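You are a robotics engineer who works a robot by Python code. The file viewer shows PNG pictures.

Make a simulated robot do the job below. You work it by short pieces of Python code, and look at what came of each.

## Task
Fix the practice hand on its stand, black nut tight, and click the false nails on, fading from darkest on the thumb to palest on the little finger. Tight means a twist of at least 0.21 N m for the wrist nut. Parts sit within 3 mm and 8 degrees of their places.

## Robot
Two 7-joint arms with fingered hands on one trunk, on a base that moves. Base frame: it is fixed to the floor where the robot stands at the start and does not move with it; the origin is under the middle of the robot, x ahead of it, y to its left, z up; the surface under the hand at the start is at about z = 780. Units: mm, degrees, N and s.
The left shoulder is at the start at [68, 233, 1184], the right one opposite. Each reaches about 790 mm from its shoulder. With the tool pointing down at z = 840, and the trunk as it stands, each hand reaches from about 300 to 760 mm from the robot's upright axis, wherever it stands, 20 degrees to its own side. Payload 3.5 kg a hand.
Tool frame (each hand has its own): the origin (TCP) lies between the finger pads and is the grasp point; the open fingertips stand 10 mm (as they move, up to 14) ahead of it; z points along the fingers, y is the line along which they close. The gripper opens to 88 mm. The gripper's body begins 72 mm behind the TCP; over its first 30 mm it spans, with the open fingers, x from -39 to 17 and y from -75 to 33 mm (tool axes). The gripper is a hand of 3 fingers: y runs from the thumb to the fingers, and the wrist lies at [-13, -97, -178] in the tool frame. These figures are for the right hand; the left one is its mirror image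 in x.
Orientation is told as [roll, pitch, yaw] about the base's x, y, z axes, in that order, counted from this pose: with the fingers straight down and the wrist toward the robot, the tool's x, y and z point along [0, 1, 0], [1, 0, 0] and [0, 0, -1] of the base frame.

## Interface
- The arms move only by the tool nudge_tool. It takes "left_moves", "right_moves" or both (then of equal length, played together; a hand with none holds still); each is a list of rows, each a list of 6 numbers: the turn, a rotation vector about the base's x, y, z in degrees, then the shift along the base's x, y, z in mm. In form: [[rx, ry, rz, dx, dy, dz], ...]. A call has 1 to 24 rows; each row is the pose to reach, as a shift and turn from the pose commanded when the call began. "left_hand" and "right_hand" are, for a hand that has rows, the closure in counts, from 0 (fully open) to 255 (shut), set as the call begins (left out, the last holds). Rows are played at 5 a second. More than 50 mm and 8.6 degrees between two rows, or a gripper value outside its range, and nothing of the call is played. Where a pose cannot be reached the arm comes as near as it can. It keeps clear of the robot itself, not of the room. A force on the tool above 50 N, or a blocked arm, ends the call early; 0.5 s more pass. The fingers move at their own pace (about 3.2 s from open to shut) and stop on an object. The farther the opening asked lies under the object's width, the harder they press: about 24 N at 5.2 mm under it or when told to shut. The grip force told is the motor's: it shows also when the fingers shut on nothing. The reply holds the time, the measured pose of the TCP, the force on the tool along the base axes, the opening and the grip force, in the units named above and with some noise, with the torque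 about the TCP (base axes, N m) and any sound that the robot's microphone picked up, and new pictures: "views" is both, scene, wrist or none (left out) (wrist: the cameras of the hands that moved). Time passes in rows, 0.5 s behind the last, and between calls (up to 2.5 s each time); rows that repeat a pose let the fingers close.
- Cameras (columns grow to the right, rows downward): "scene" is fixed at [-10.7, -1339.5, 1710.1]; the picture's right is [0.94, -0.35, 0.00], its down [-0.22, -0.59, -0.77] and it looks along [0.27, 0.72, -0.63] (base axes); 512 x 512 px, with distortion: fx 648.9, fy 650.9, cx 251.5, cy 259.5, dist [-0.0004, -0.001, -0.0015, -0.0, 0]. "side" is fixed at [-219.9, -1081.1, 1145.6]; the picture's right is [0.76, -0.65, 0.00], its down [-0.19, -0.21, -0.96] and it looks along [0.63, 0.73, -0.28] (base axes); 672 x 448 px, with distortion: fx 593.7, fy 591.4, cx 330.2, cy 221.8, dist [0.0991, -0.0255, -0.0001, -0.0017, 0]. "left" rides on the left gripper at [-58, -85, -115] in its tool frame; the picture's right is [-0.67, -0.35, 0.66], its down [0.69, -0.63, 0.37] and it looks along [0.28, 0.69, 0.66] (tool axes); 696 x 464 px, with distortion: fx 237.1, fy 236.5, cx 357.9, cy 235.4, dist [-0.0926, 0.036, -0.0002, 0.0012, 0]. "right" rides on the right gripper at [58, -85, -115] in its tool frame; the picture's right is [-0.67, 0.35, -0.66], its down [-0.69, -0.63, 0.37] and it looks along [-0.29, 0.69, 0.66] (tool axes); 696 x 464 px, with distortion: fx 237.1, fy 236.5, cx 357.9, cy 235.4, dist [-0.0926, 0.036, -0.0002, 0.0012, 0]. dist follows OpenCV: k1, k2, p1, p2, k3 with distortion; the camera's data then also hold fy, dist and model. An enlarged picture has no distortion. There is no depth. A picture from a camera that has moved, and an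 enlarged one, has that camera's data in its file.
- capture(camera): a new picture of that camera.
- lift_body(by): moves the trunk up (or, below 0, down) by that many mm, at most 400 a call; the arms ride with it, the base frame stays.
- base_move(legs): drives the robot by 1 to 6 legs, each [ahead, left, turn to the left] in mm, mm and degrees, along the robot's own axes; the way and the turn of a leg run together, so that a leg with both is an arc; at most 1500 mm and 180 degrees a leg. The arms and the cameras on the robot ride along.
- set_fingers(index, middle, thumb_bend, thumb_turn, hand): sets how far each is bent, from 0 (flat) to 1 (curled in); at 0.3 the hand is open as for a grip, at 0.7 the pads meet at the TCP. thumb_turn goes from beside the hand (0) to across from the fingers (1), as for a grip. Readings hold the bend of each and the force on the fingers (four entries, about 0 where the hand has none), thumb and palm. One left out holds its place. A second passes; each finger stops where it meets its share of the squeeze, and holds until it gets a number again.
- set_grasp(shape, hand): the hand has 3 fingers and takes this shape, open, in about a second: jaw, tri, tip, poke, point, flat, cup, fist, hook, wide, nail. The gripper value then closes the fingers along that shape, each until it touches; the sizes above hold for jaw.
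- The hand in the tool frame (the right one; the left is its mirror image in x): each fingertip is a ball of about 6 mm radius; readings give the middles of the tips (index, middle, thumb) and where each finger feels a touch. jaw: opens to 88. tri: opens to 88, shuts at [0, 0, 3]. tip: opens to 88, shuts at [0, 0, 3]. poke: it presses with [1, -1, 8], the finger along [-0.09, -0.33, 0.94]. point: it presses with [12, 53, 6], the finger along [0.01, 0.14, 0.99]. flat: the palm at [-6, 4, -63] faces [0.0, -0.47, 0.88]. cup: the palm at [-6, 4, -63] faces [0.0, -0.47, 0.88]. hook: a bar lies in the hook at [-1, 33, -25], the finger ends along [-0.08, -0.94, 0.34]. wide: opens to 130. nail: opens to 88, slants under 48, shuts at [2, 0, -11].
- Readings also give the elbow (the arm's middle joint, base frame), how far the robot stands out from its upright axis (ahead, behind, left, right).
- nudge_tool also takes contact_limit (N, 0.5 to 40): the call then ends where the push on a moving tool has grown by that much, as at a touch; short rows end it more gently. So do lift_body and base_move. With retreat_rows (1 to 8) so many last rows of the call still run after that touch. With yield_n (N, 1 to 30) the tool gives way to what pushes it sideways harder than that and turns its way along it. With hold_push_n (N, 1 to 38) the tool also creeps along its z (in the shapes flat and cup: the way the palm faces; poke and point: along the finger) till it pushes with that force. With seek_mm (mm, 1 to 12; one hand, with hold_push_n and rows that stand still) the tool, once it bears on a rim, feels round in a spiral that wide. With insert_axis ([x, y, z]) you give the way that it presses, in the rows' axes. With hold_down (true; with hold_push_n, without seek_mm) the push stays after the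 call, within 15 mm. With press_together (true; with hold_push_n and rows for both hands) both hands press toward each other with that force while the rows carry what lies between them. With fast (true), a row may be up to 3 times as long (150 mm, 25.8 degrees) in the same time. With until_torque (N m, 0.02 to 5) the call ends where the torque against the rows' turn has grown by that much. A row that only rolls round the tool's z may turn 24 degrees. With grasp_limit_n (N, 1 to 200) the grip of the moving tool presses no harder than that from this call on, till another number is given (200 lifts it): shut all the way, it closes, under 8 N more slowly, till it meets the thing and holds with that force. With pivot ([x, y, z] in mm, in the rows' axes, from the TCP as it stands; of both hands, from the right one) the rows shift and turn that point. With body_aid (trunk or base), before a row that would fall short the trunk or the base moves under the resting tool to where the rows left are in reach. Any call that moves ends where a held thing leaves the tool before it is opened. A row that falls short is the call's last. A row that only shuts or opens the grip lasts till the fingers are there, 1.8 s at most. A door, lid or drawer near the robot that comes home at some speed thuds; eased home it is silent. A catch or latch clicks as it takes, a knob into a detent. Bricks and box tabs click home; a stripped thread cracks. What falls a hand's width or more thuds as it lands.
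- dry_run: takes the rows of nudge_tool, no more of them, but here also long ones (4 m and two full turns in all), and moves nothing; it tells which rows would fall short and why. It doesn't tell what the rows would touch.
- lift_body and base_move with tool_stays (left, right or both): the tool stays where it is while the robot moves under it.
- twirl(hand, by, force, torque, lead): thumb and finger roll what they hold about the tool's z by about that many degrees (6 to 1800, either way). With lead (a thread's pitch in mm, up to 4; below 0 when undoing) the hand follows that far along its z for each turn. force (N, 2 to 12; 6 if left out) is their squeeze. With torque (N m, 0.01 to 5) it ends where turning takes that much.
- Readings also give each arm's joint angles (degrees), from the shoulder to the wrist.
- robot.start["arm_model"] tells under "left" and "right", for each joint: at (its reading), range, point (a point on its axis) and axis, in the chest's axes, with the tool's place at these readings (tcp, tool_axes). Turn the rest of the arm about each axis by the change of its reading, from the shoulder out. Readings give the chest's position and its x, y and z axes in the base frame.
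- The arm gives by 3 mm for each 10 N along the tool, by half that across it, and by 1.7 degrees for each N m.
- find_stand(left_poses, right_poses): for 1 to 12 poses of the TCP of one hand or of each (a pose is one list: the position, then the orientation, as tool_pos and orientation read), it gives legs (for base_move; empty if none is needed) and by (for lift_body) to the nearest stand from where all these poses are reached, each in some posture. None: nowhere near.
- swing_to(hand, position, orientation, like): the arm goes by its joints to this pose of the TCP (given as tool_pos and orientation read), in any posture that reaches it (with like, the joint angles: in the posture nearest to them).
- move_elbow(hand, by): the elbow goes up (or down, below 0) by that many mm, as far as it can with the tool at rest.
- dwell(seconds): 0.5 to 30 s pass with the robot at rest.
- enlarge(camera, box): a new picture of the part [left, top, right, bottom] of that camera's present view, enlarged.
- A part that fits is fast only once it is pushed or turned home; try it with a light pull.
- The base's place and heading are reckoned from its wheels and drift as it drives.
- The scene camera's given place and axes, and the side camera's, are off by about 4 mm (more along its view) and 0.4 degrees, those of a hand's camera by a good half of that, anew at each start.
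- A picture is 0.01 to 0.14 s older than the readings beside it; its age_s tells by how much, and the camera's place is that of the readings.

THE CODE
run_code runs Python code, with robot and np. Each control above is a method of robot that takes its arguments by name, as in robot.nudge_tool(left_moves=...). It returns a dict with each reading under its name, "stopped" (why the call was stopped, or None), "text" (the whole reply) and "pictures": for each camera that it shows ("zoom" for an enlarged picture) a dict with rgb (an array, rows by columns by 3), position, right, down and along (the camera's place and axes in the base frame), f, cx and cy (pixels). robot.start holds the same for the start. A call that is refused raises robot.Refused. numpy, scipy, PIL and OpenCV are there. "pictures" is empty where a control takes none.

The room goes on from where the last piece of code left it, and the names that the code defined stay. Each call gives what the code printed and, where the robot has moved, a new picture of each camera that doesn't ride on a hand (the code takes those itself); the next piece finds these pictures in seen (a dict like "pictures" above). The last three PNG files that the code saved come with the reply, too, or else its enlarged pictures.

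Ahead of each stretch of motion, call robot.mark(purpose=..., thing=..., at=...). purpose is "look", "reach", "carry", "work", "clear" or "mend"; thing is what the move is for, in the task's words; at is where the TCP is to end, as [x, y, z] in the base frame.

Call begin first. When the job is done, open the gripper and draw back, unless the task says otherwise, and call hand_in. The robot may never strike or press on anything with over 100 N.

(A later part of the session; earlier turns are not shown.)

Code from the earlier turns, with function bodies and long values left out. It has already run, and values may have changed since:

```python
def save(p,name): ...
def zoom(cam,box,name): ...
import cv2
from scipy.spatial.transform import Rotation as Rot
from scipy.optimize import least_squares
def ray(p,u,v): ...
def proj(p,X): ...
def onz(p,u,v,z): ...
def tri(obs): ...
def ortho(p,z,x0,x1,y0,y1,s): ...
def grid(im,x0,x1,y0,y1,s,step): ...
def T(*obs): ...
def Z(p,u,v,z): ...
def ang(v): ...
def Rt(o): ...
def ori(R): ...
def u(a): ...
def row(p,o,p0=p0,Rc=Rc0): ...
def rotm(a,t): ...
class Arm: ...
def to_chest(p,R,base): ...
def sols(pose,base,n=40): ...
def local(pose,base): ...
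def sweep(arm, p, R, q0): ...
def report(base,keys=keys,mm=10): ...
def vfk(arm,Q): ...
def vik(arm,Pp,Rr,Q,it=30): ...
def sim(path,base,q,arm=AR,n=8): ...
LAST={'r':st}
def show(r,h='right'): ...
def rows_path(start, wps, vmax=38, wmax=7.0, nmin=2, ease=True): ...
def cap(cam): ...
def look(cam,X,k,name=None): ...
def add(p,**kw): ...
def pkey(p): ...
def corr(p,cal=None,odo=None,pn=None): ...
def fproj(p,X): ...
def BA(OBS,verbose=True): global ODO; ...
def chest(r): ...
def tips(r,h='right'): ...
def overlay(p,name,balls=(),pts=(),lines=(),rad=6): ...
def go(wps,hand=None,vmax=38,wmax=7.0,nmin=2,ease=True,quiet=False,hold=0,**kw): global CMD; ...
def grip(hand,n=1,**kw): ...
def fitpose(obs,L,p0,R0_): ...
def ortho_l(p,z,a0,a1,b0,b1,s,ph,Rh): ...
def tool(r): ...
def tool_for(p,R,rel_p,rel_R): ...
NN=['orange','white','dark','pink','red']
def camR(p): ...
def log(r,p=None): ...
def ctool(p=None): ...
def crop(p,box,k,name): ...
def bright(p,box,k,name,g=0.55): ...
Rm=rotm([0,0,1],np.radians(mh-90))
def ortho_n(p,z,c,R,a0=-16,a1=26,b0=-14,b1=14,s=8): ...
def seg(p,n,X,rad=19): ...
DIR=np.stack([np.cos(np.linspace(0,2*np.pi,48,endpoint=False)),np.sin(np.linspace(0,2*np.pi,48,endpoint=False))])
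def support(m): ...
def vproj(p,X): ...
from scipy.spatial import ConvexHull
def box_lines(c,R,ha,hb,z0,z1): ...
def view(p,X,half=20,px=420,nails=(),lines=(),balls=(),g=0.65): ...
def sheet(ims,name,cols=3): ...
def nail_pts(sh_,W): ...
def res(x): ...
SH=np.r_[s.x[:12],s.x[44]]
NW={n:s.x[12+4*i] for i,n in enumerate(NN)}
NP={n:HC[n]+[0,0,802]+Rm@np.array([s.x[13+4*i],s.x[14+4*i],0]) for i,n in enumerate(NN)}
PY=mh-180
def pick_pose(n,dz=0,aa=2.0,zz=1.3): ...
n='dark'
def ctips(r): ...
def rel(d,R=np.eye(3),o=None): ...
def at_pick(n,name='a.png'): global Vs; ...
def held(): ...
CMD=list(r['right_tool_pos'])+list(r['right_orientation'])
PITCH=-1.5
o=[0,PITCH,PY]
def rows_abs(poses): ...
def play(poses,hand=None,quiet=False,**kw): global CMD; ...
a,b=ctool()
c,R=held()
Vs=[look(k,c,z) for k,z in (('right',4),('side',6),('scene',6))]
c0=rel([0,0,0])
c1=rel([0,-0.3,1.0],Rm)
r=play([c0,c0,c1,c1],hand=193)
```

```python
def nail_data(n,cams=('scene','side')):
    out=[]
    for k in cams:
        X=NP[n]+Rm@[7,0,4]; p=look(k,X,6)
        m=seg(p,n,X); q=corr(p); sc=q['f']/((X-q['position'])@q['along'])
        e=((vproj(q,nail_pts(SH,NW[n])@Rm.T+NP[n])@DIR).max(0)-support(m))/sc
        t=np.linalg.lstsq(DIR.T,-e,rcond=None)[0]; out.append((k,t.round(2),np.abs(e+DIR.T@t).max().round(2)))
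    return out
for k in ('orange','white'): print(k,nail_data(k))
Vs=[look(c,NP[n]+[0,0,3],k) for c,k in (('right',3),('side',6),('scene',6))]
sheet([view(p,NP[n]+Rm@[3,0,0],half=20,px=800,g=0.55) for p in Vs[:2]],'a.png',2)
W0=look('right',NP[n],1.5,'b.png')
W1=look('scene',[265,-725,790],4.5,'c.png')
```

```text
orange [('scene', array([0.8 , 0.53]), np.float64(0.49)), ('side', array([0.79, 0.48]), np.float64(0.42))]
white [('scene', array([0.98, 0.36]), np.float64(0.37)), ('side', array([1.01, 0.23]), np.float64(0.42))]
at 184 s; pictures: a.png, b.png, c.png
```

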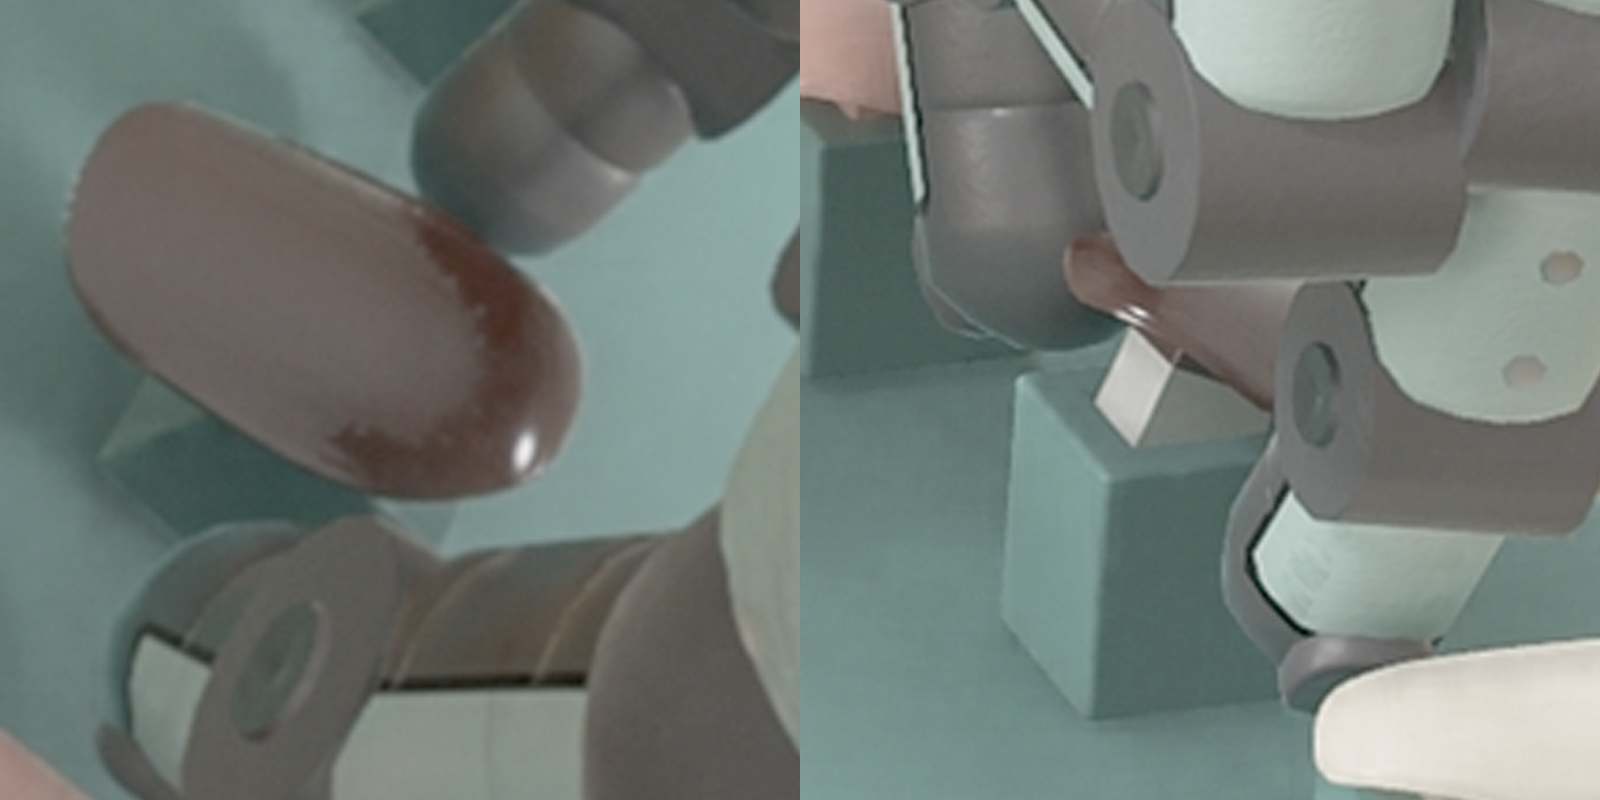

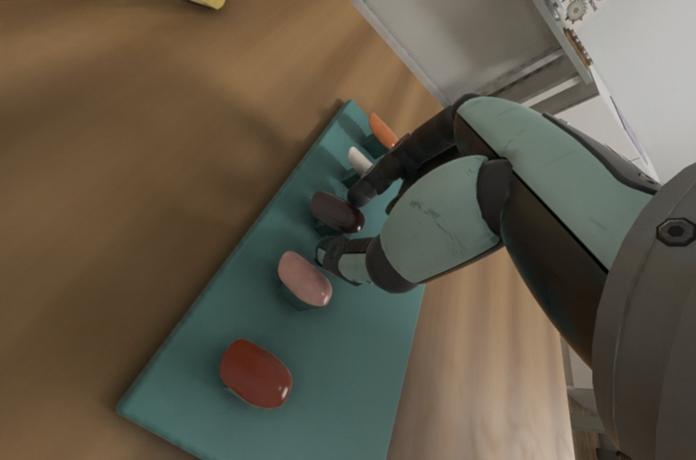

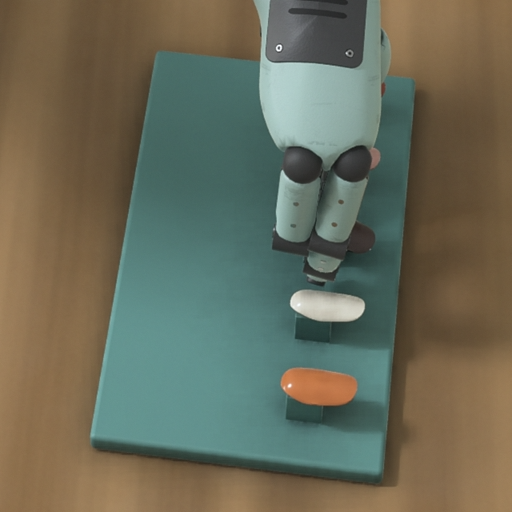

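```python
def unview(p,X,half,px,pts,ox=0,oy=0):
    q=corr(p); x,y=proj(q,X)[0]; hp=half*q['f']/((X-q['position'])@q['along']); k=px/(2*hp)
    return (np.array(pts,float)-[ox,oy]-px/2)/k+[x,y]
def hull_d(uv,pts):
    h=ConvexHull(uv); return (pts@h.equations[:,:2].T+h.equations[:,2]).max(1)
VOFF={'scene':Rm@np.array([-.39,-.16,-.18]),'side':Rm@np.array([-.32,-.04,-.36])}
def cq(p,off=None):
    q=corr(p)
    if off is None: off=-VOFF.get(p['cam'],np.zeros(3))
    q['position']=q['position']+off; return q
def sil(n,cam,k=6):
    X=NP[n]+Rm@[7,0,4]; p=look(cam,X,k); return (n,p,support(seg(p,n,X)))
SI=[sil(a_,b_) for a_ in ('orange','white') for b_ in ('scene','side')]+[sil('pink','right',4),sil('red','right',4)]
Xv=NP[n]+Rm@[3,0,0]
MP=[(Vs[0],unview(Vs[0],Xv,20,800,[(163,101),(125,110),(90,150),(66,220),(70,280),(100,330),(160,378),(250,440),(340,487),(430,500),(520,487),(565,445),(585,375),(570,315),(520,262),(420,200),(300,143),(220,112)])),
(Vs[1],unview(Vs[1],Xv,20,800,[(1085,237),(1065,260),(1075,295),(1268,410)],800)),
(Vs[2],unview(Vs[2],NP[n]+[0,0,3],26,520,[(1445,252),(1490,272),(1513,305),(1507,345),(1475,366),(1420,360)],1040))]
def res(x):
    r_=[]; Rd=rotm([0,0,1],np.radians(x[2]))
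    mv=lambda k:Rd@(NP[k]-NP['dark'])+NP['dark']+Rm@[x[0],x[1],0]
    for k,p,s in SI:
        q=cq(p,x[3:6] if p['cam']=='right' else None); sc=q['f']/((NP[k]-q['position'])@q['along'])
        r_.append(((vproj(q,nail_pts(SH,NW[k])@(Rd@Rm).T+mv(k))@DIR).max(0)-s)/sc/0.6)
    Rn=Rm@Rot.from_euler('xyz',x[9:12],degrees=True).as_matrix()
    for p,pts in MP:
        q=cq(p,x[3:6] if p['cam']=='right' else None); sc=q['f']/((NP[n]-q['position'])@q['along'])
        r_.append(hull_d(vproj(q,nail_pts(SH,NW[n])@Rn.T+mv(n)+Rm@x[6:9]),pts)/sc/0.3)
    r_.append([x[2]/0.3,x[3]/1.5,x[4]/1.5,x[5]/1.0,x[7]/0.3,x[9]/3,x[11]/3])
    return np.concatenate(r_)
s=least_squares(res,[1.3,-.4,0,0,0,0,2,0,3,0,25,0.]); x=s.x
print('mat',x[:3],'cam off',x[3:6],'nail',x[6:9],x[9:],np.sqrt((s.fun**2).mean()))
Rd=rotm([0,0,1],np.radians(x[2])); NP={k:Rd@(NP[k]-NP['dark'])+NP['dark']+Rm@[x[0],x[1],0] for k in NN}; Rm=Rd@Rm
Rn=Rm@Rot.from_euler('xyz',x[9:12],degrees=True).as_matrix(); cn=NP[n]+Rm@x[6:9]
a,b=ctool(); a=a+x[3:6]; print('true tcp',a,(a-NP[n])@Rm,'cmd',CMD)
# peg rear edge in the nail frame, from the side view
for pt in unview(Vs[1],Xv,20,800,[(1133,447),(1176,368)],800):
    o,d=ray(cq(Vs[1]),*pt); o=(o-cn)@Rn; d=d@Rn; X=o+d*(-2.3-o[1])/d[1]; print('peg',X,(cn+Rn@X-NP[n])@Rm)
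# ball centres seen in the pictures, in the tool frame on the plane x=0
for p,pt,ox in ((Vs[0],(522,140),0),(Vs[0],(240,660),0),(Vs[1],(1047,228),800),(Vs[1],(1350,560),800)):
    o,d=ray(cq(p,x[3:6] if p['cam']=='right' else None),*unview(p,Xv,20,800,[pt],ox)[0]); o=(o-a)@b; d=d@b; print(p['cam'],o-d*o[0]/d[0],o+d*(np.sign((o-d*o[0]/d[0])[1])*17-1-o[1])/d[1])
```

```text
mat [ 1.73 -0.1  -0.46] cam off [-1.22  0.31  0.73] nail [ 1.28 -0.34  2.86] [-4.46 26.01 -1.35] 0.47266717670928016
true tcp [ 289.65 -732.75  806.89] [ 1.39 -1.14  4.89] cmd [289.0595983970456, -731.2651176906354, 806.1, 0.0, -1.5, -117.90489675787433]
peg [-2.96 -2.3  -4.74] [-3.43 -2.89  0.07]
peg [-2.77 -2.3  -0.21] [-1.28 -2.59  4.05]
right [ 0.   15.26  2.33] [-0.43 16.    3.19]
right [  0.   -17.73   4.31] [  0.23 -18.     3.85]
side [  0.   -18.38   3.63] [ -0.2  -18.     3.41]
side [ 0.   15.19  4.37] [-0.44 16.    3.87]
at 184 s; pictures: 406_zoom.png, 408_zoom.png, 410_zoom.png
```

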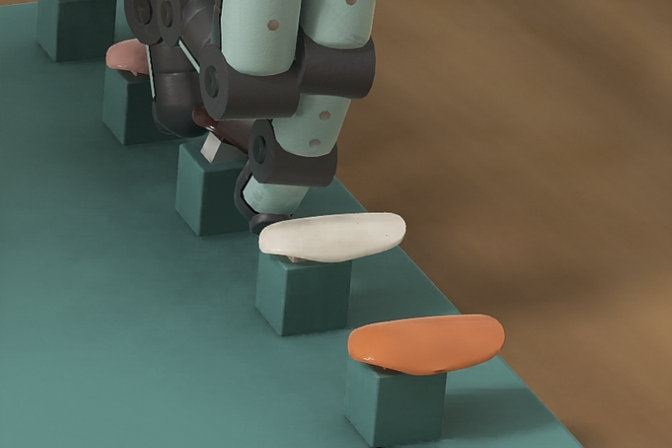

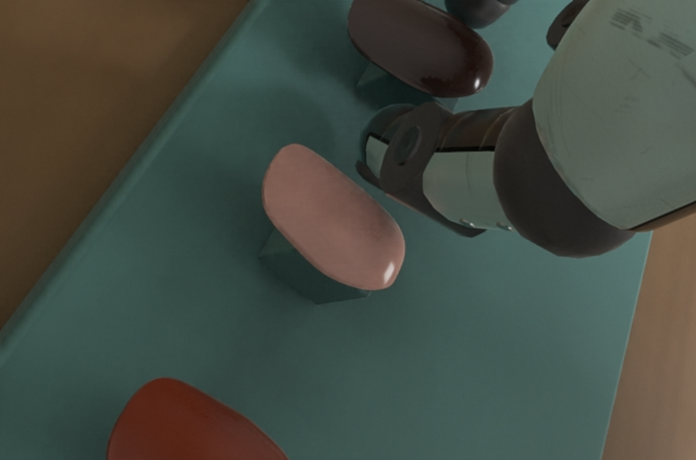

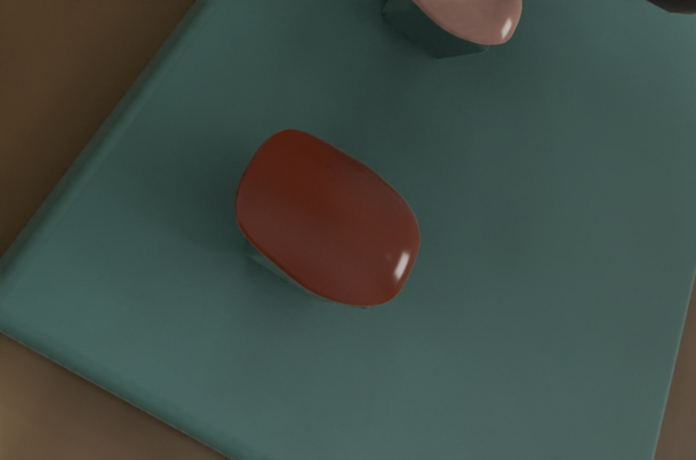

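```python
A_true,B_true=a.copy(),b.copy()
Xs_=a+b@np.array([0,0,-95.])
U1=look('scene',Xs_,6,'a.png'); U2=look('side',Xs_,6,'b.png')
```

```text
at 184 s; pictures: a.png, b.png
```

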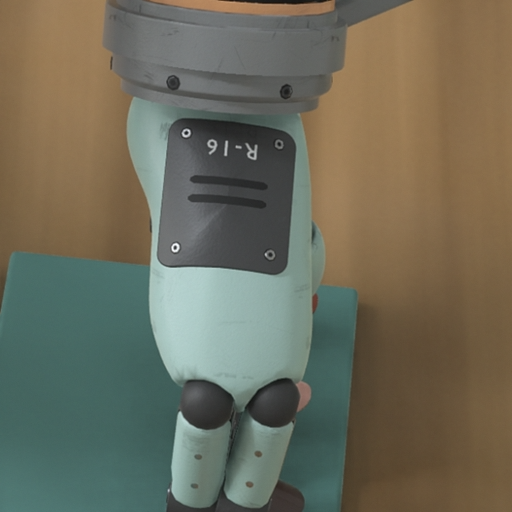

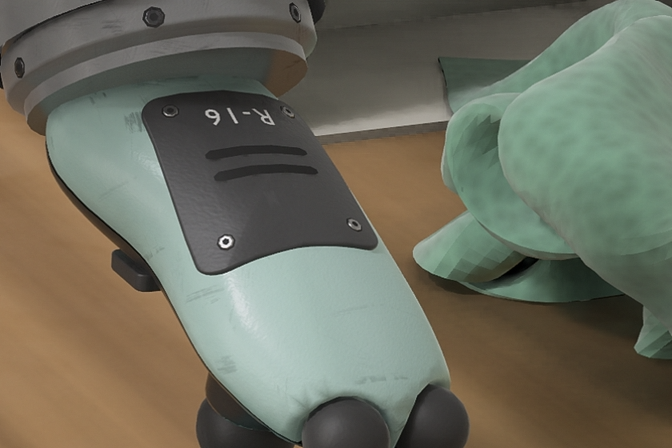

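```python
SCR=np.array([B_true.T@(tri([(cq(U1),*s1_),(cq(U2),*s2_)])[0]-A_true) for s1_,s2_ in [((186,132.5),(170,111)),((279,144),(288.5,111.5)),((270,255),(354.5,225)),((175,247),(226,242))]]); print(SCR)
e1=(SCR[1]-SCR[0]+SCR[2]-SCR[3]); e1/=np.linalg.norm(e1); e2=SCR[3]-SCR[0]+SCR[2]-SCR[1]; e2-=e1*(e2@e1); e2/=np.linalg.norm(e2)
def patch(p,a,b,S_,h,s=8):
    g=np.arange(-h,h+1e-6,1/s); A,B=np.meshgrid(g,g)
    X=(S_+np.outer(A.ravel(),e1)+np.outer(B.ravel(),e2))@b.T+a; uv=vproj(cq(p),X).astype('float32')
    return cv2.remap(np.log(np.asarray(p['rgb']).astype('float32').mean(2)+10),uv[:,0].reshape(A.shape),uv[:,1].reshape(A.shape),cv2.INTER_CUBIC)
TM={p['cam']:[patch(p,A_true,B_true,S_,2.75) for S_ in SCR] for p in (U1,U2)}
def vtool(verbose=False):
    a,b=ctool(); a=(a+np.array(LAST['r']['right_tool_pos']))/2
    ps=[look(k,a+b@np.array([0,0,-95.]),6) for k in ('scene','side')]; out=[];sc=[]
    for i,S_ in enumerate(SCR):
        ob=[]
        for p in ps:
            m=cv2.matchTemplate(patch(p,a,b,S_,8.75),TM[p['cam']][i],cv2.TM_CCOEFF_NORMED); _,v,_,(x_,y_)=cv2.minMaxLoc(m); sc.append(v)
            X=a+b@(S_+(x_/8-6)*e1+(y_/8-6)*e2); ob.append((cq(p),*vproj(cq(p),X[None])[0]))
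        out.append(tri(ob)[0]-b@S_)
    out=np.array(out)
    if verbose or out.std(0).max()>0.4: print('screws',out.std(0),min(sc))
    return np.median(out,0),b
print(vtool(True)[0],A_true)
PINCH=np.array([0,-0.7,3.2]); PO=[0.2,0.3,ang(Rm[:,0])-90]
def pick_pose(n,dz=0,aa=2.3,zz=1.7): return list(NP[n]+Rm@[aa,0,zz+dz]-Rt([0,0,PO[2]])@PINCH)+PO
def at_pick(n,name='a.png',nail=None):
    global Vs
    a,b=vtool(); e=(a+b@PINCH-NP[n])@Rm; print('tcp',a,ori(b),'cmd',np.round(CMD,1),'PINCH at',e)
    Vs=[look(c,NP[n]+[0,0,3],k) for c,k in (('right',4),('side',6),('scene',6))]
    Vs[0]['position']=Vs[0]['position']+a-ctool()[0]
    for p in Vs[1:]: p['position']=p['position']-VOFF[p['cam']]
    nl=[(n,NP[n],Rm)] if nail is None else [(n,a+b@nail[0],b@nail[1])]
    sheet([view(p,NP[n]+[0,0,3],half=26,px=520,nails=nl,lines=box_lines(NP[n],Rm,6.5,5.5,-14,-14)) for p in Vs],name)
    return a,b,e
n='red'
robot.mark(purpose='reach',thing='red false nail',at=[float(v) for v in pick_pose(n)[:3]])
r=go([rel([0,0,12]),rel([0,14,22],Rm),np.array(pick_pose(n,20))-np.r_[Rm@[0,10,0],0,0,0],pick_pose(n,12)],vmax=13,quiet=True)
r=go(pick_pose(n,-0.3),hand=202,vmax=3.5); log(r); a,b,e=at_pick(n)
```

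```text
[[ -20.53  -27.39 -109.78]
 [   4.35  -29.03 -107.19]
 [   4.49   -1.    -94.66]
 [ -20.57   -1.34  -93.5 ]]
screws [0.01 0.05 0.03] 0.939768373966217
[ 289.64 -732.72  806.84] [ 289.65 -732.75  806.89]
t 187.5 stopped None
  tool_pos [323.8, -674.6, 806.6]
  orientation [0.1, 0.1, -118.4]
  wrist_force [0.5, 1.0, -0.3]
  ft_torque [0.0, 0.0, 0.01]
  finger_gap 18.1
  gripper_force 0.1
  finger forces [0.0, 0.0, 0.0, 0.1, 0.0, 0.0]
  fingertips [[-1.0, 14.9, 3.4], [-7.2, -2.7, -39.5], [-0.6, -16.3, 2.6]]
  joint angles [61.2, 45.3, -58.4, 53.8, 82.5, -117.7, 162.6]
  * right joints allow a turn about the tool's z of [20.0, -100.0]
tcp [ 324.51 -674.01  807.26] [   0.18    0.11 -118.4 ] cmd [ 323.  -673.1  806.6    0.2    0.3 -118.4] PINCH at [ 4.06 -0.07  2.06]
at 188 s; pictures: scene, side, a.png
```

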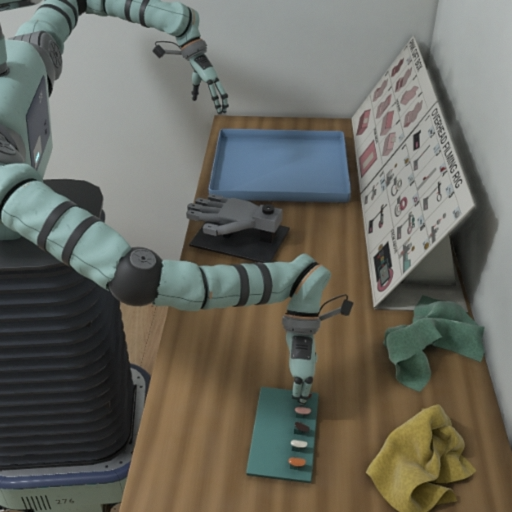

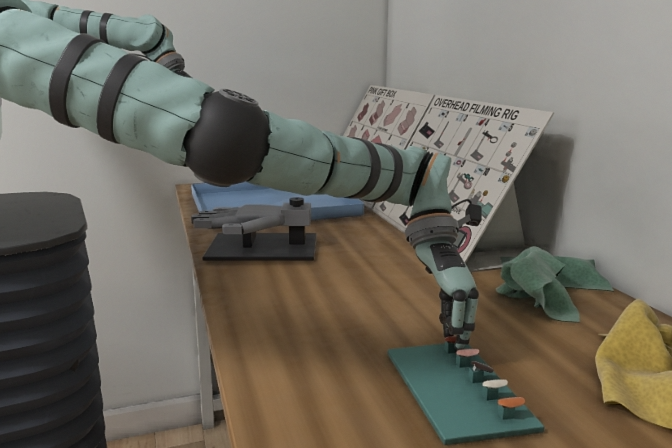

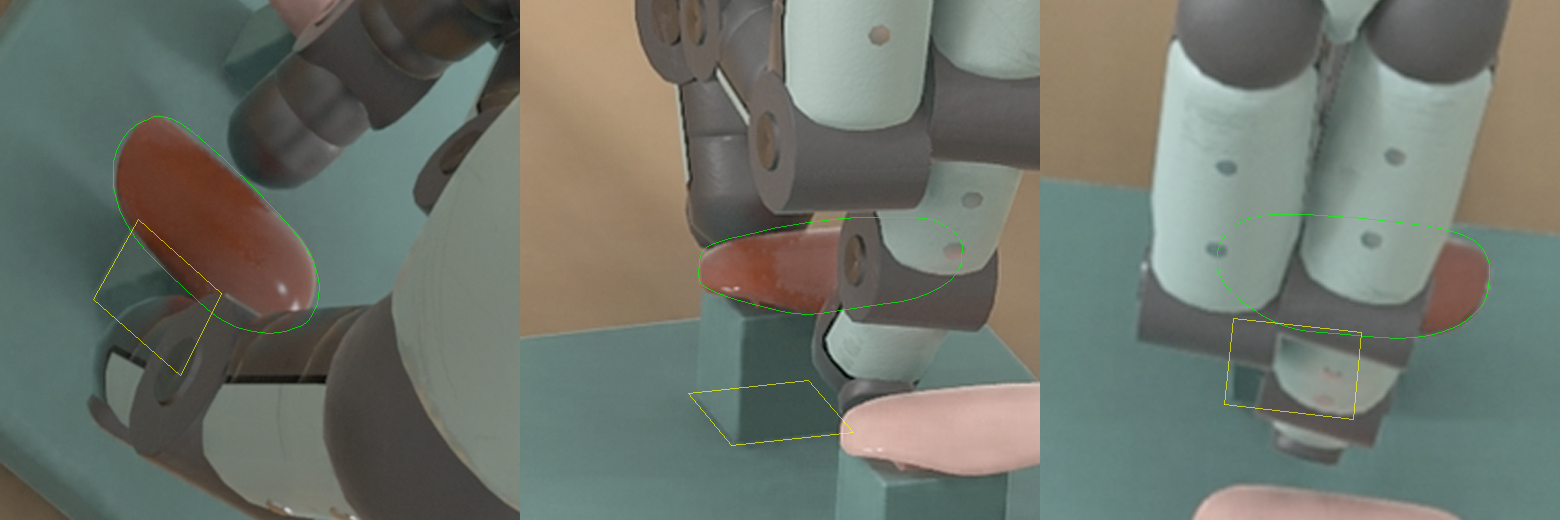

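```python
r=go(rel([-1.2,0,-0.4],Rm),vmax=1,quiet=True); a,b,e=at_pick(n)
if abs(e[2]-1.7)<0.3 and abs(e[1])<0.6 and 1.5<e[0]<4:
    r=grip(255,grasp_limit_n=2.5); a,b,e=at_pick(n,'b.png')
```

```text
tcp [ 322.88 -673.39  807.16] [   0.06    0.23 -118.36] cmd [ 321.9 -672.5  806.2    0.2    0.3 -118.4] PINCH at [ 2.33 -0.29  1.96]
t 189.5 stopped None
  tool_pos [322.2, -672.7, 806.1]
  orientation [0.1, 0.1, -118.5]
  wrist_force [-1.8, -0.4, 0.7]
  ft_torque [0.0, 0.01, -0.02]
  finger_gap 7.2
  gripper_force 2.3
  finger forces [2.8, 0.0, 0.0, 0.0, 2.8, 0.0]
  fingertips [[0.9, 8.6, 4.2], [-6.0, -2.6, -43.4], [-0.3, -12.7, 2.8]]
  joint angles [61.0, 45.6, -58.3, 54.4, 82.7, -118.0, 163.0]
  * left_mean force [0.05, 0.13, -0.01]
  * right_mean force [-0.36, -0.09, 0.35]
  * right_touch [[1.2, 5.7, 2.9], None, [0.8, -7.9, 4.3]]
  * right joints allow a turn about the tool's z of [20.0, -100.0]
tcp [ 322.51 -673.58  806.96] [   0.06    0.23 -118.38] cmd [ 321.9 -672.5  806.2    0.2    0.3 -118.4] PINCH at [ 2.09 -0.63  1.77]
at 189 s; pictures: scene, side, a.png, b.png
```

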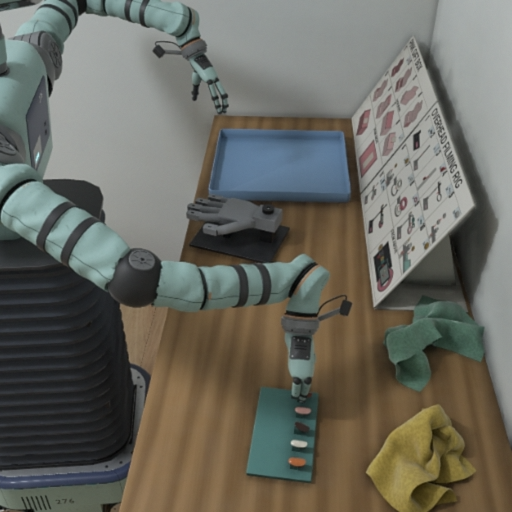

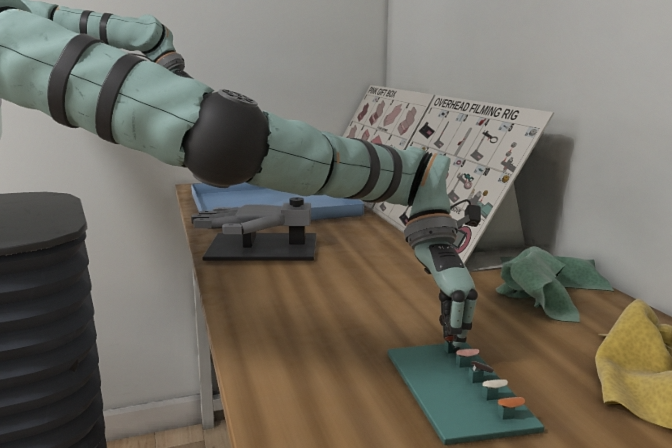

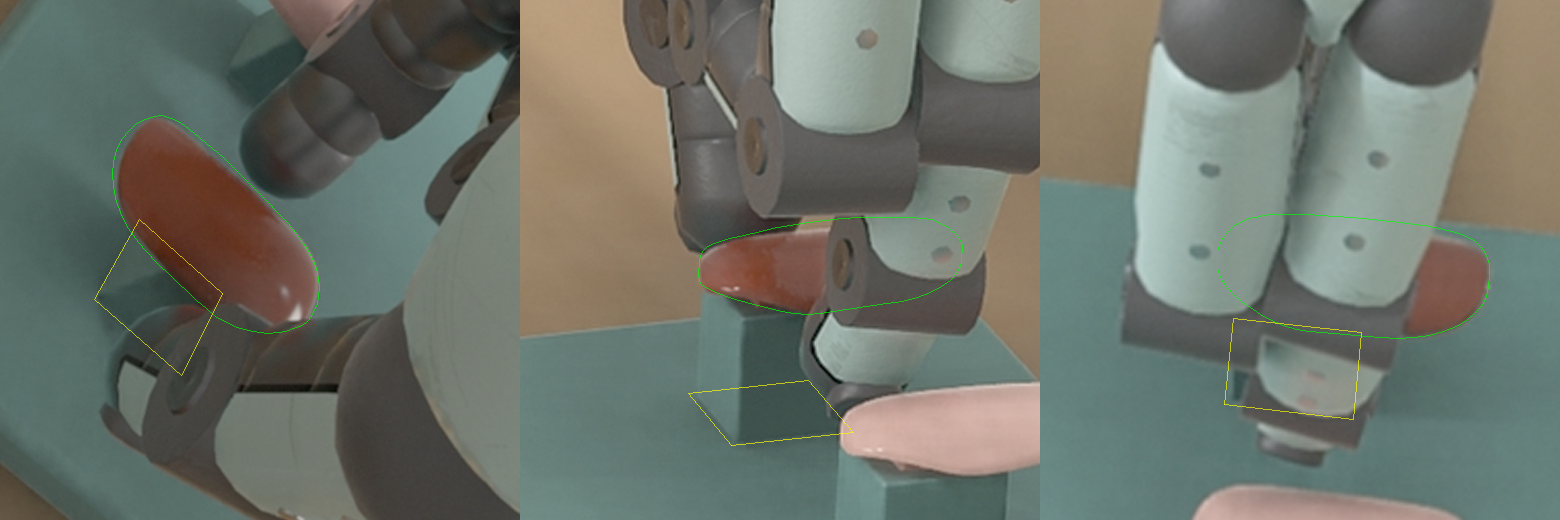

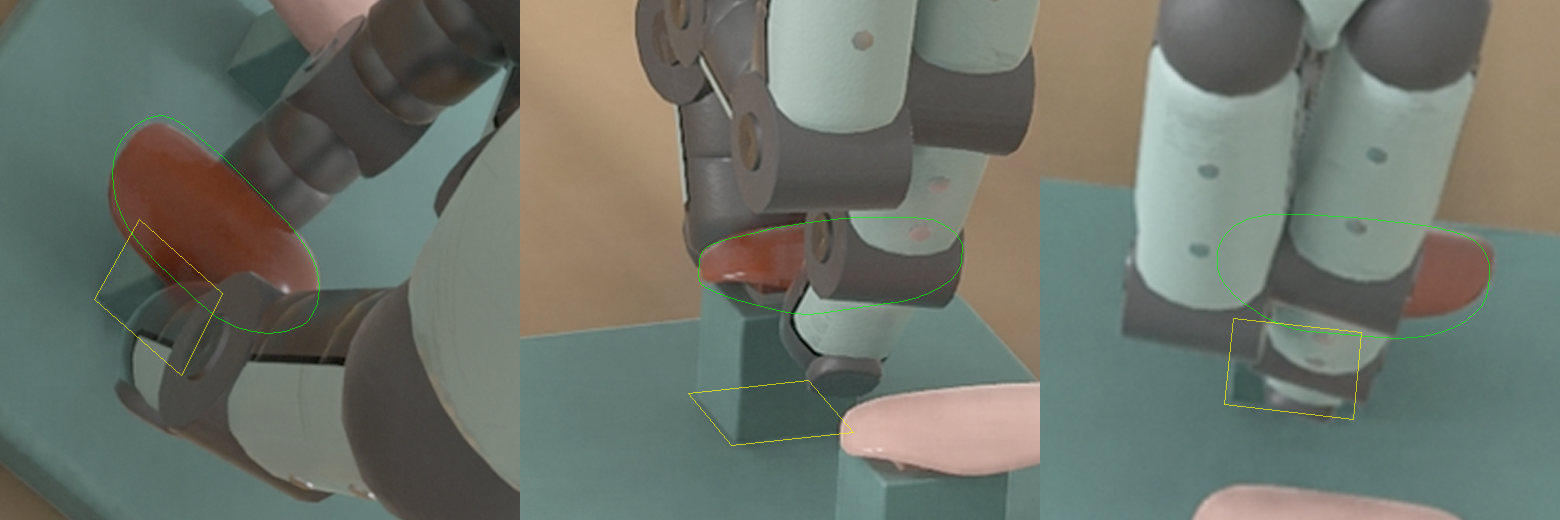

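```python
Xv=NP[n]+Rm@[3,0,1]
sheet([view(p,Xv,half=20,px=800,g=0.5) for p in Vs[:2]],'a.png',2)
sheet([view(Vs[2],Xv,half=20,px=800,g=0.5)],'b.png',1)
```

```text
at 189 s; pictures: a.png, b.png
```

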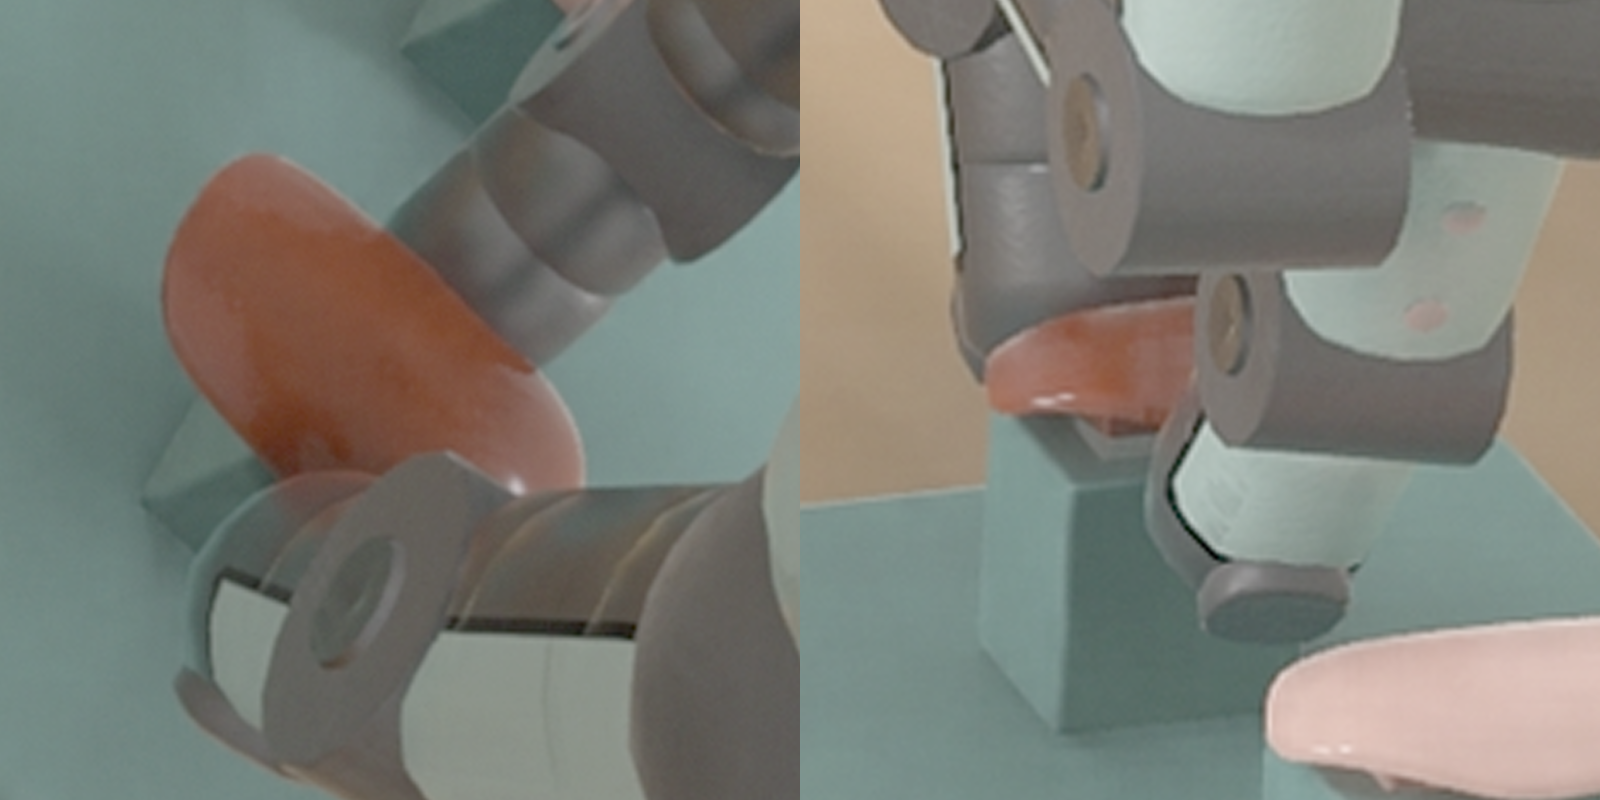

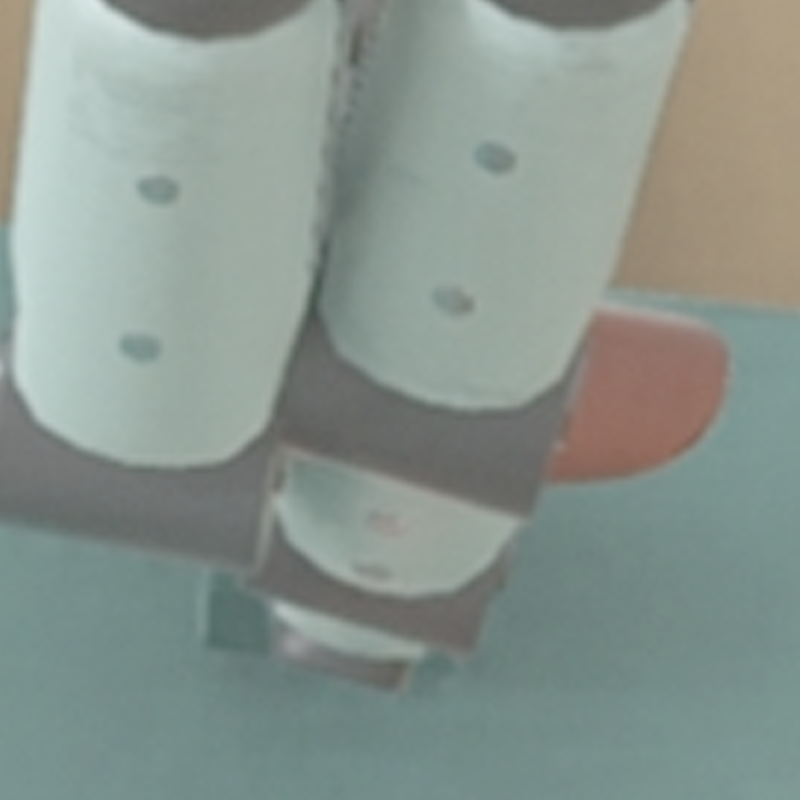

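```python
def fit_nail(n,MP,c0,R0_,prior=(3,3,3,20,20,20)):
    def res(x):
        Rn=R0_@Rot.from_euler('xyz',x[3:],degrees=True).as_matrix(); r_=[]
        for p,pts in MP:
            q=corr(p); sc=q['f']/((c0-q['position'])@q['along'])
            r_.append(hull_d(vproj(q,nail_pts(SH,NW[n])@Rn.T+c0+R0_@x[:3]),pts)/sc/0.25)
        r_.append(x/np.array(prior)); return np.concatenate(r_)
    s=least_squares(res,np.zeros(6),diff_step=None); print('nail',s.x,'rms',np.sqrt((s.fun**2).mean())*.25)
    return c0+R0_@s.x[:3],R0_@Rot.from_euler('xyz',s.x[3:],degrees=True).as_matrix()
MP=[(Vs[0],unview(Vs[0],Xv,20,800,[(255,153),(215,175),(175,235),(162,290),(175,345),(220,410),(270,468),(584,470),(570,415),(535,372),(440,280),(385,232),(310,175)])),
(Vs[1],unview(Vs[1],Xv,20,800,[(1030,328),(993,355),(987,395),(1005,413)],800)),
(Vs[2],unview(Vs[2],Xv,20,800,[(610,305),(690,315),(728,355),(715,420),(660,468),(570,483)]))]
c_,R_=fit_nail(n,MP,NP[n],Rm)
for sg in (-1,1): print('edge',(c_+R_@[2.5,sg*6.7,1.0]-NP[n])@Rm)
print('index',(T((Vs[0],*unview(Vs[0],Xv,20,800,[(495,268)])[0]),(Vs[1],*unview(Vs[1],Xv,20,800,[(1267,490)],800)[0]))[0]-NP[n])@Rm)
print('thumb',(T((Vs[0],*unview(Vs[0],Xv,20,800,[(325,610)])[0]),(Vs[1],*unview(Vs[1],Xv,20,800,[(1083,290)],800)[0]))[0]-NP[n])@Rm)
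print('index knuckle disc',(T((Vs[1],*unview(Vs[1],Xv,20,800,[(1232,322)],800)[0]),(Vs[2],*unview(Vs[2],Xv,20,800,[(258,470)])[0]))[0]-NP[n])@Rm)
print(r['right_bend'])
```

```text
nail [ 0.02  0.42  0.25 -7.91 -0.37  1.68] rms 0.27962275572679524
edge [ 2.69 -6.    2.17]
edge [2.32 7.26 0.33]
index [  1.95 -10.02   1.34]
thumb [ 1.69 11.92  1.29]
index knuckle disc [ -3.17 -16.05  14.08]
[0.66, 0.95, 0.65, 1.0]
at 189 s; pictures: none, as the robot has not moved
```

```python
NREL=(b.T@(c_-a),b.T@R_); Vp=Vs
r=go(rel([0,-0.4,2.0],Rm),vmax=0.8); a,b,e=at_pick(n,'a.png',NREL)
sheet([view(p,Xv,half=20,px=800,g=0.5) for p in Vs[:2]],'b.png',2)
```

```text
t 190.3 stopped None
  tool_pos [323.6, -673.9, 808.2]
  orientation [0.1, 0.2, -118.5]
  wrist_force [0.4, 0.0, -0.1]
  ft_torque [0.01, 0.05, -0.03]
  finger_gap 6.4
  gripper_force 1.9
  finger forces [2.6, 0.0, 0.0, 0.0, 2.6, 0.1]
  fingertips [[0.9, 8.6, 4.2], [-6.0, -2.6, -43.4], [-0.3, -12.7, 2.8]]
  joint angles [61.0, 45.8, -58.3, 54.6, 82.9, -118.2, 163.0]
  * right_touch [[0.6, 4.8, 3.5], None, [-0.6, -8.1, 5.4]]
  * right joints allow a turn about the tool's z of [20.0, -100.0]
tcp [ 322.78 -673.95  808.45] [   0.08    0.31 -118.27] cmd [ 321.8 -672.9  808.2    0.2    0.3 -118.4] PINCH at [ 2.5  -0.82  3.25]
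at 190 s; pictures: scene, side, a.png, b.png
```

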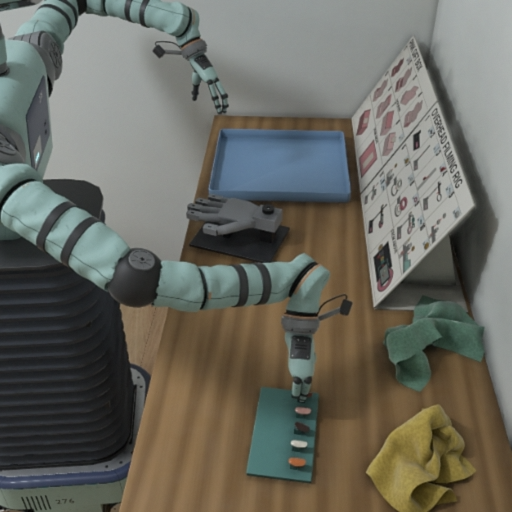

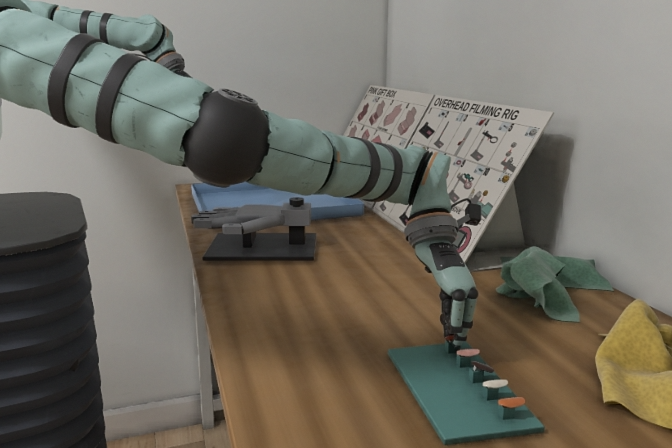

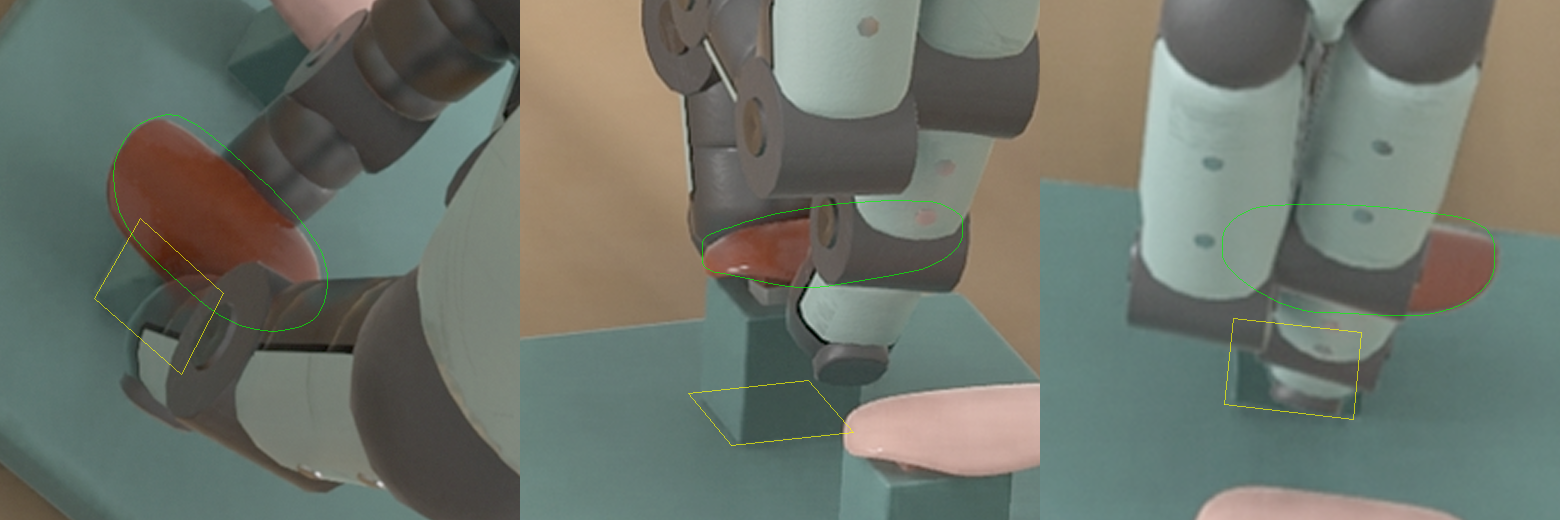

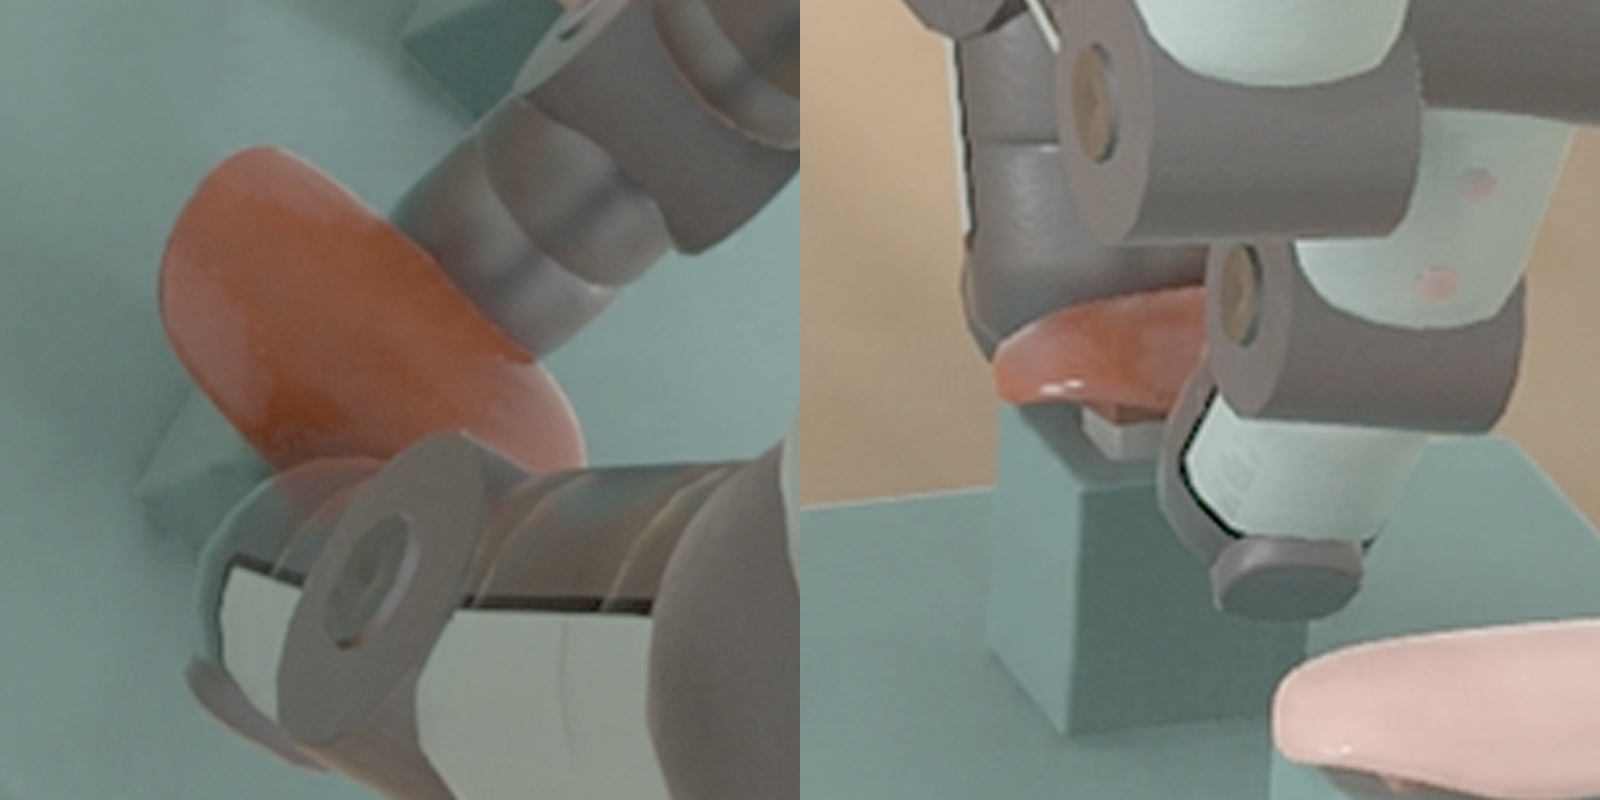

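```python
robot.mark(purpose='mend',thing='red false nail',at=[322,-673,800])
c0=rel([-0.2,0.3,-1.5],Rm); c1=c0.copy(); c1[2]+=8; c2=c0.copy(); c2[2]+=18
r=play([c0,c0,c0,c1,c2],hand=198,quiet=True)
r=robot.set_grasp(shape='nail',hand='right'); show(r)
r=grip(190); print(r['right_bend'])
def finger_views(name):
    global Vs
    a,b=vtool(); print('tcp',(a-NP[n])@Rm)
    X=a+b@np.array([0,0,-3.])
    Vs=[look(c,X,k) for c,k in (('right',3),('side',6),('scene',6))]
    Vs[0]['position']=Vs[0]['position']+a-ctool()[0]
    for p in Vs[1:]: p['position']=p['position']-VOFF[p['cam']]
    tp=(a+np.array(LAST['r']['right_fingertips'])@b.T)[[0,2]]
    sheet([view(p,X,half=30,px=800,g=0.5,balls=tp) for p in Vs[:2]],name,2); return a,b,X
a,b,Xv=finger_views('a.png')
```

```text
t 192.7 stopped None
  tool_pos [321.8, -673.8, 826.4]
  orientation [0.1, 0.2, -118.5]
  wrist_force [0.6, -0.2, 0.3]
  ft_torque [0.0, -0.01, 0.01]
  finger_gap 81.0
  gripper_force 0.2
  finger forces [0.0, 0.0, 0.1, 0.0, 0.1, 0.0]
  fingertips [[0.2, 47.7, 2.2], [-6.9, -3.0, -39.6], [0.3, -49.0, 2.0]]
  joint angles [61.5, 47.5, -57.4, 57.7, 85.5, -122.0, 165.3]
t 194.6 stopped None
  tool_pos [321.8, -673.8, 826.4]
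  orientation [0.1, 0.2, -118.5]
  wrist_force [-0.7, 0.3, 0.1]
  ft_torque [0.02, 0.04, -0.01]
  finger_gap 22.6
  gripper_force 0.0
  finger forces [0.0, 0.0, 0.0, 0.1, 0.1, 0.0]
  fingertips [[2.5, 15.8, -10.0], [-6.9, -3.0, -39.6], [0.9, -19.2, -12.7]]
  joint angles [61.5, 47.5, -57.4, 57.7, 85.5, -122.0, 165.3]
  * left_mean force [-0.15, 0.2, 0.12]
  * right_mean force [0.04, 0.06, -0.17]
  * right joints allow a turn about the tool's z of [10.0, -100.0]
[0.71, 0.94, 0.5, 1.0]
tcp [ 1.71 -1.07 23.48]
at 195 s; pictures: scene, side, a.png
```

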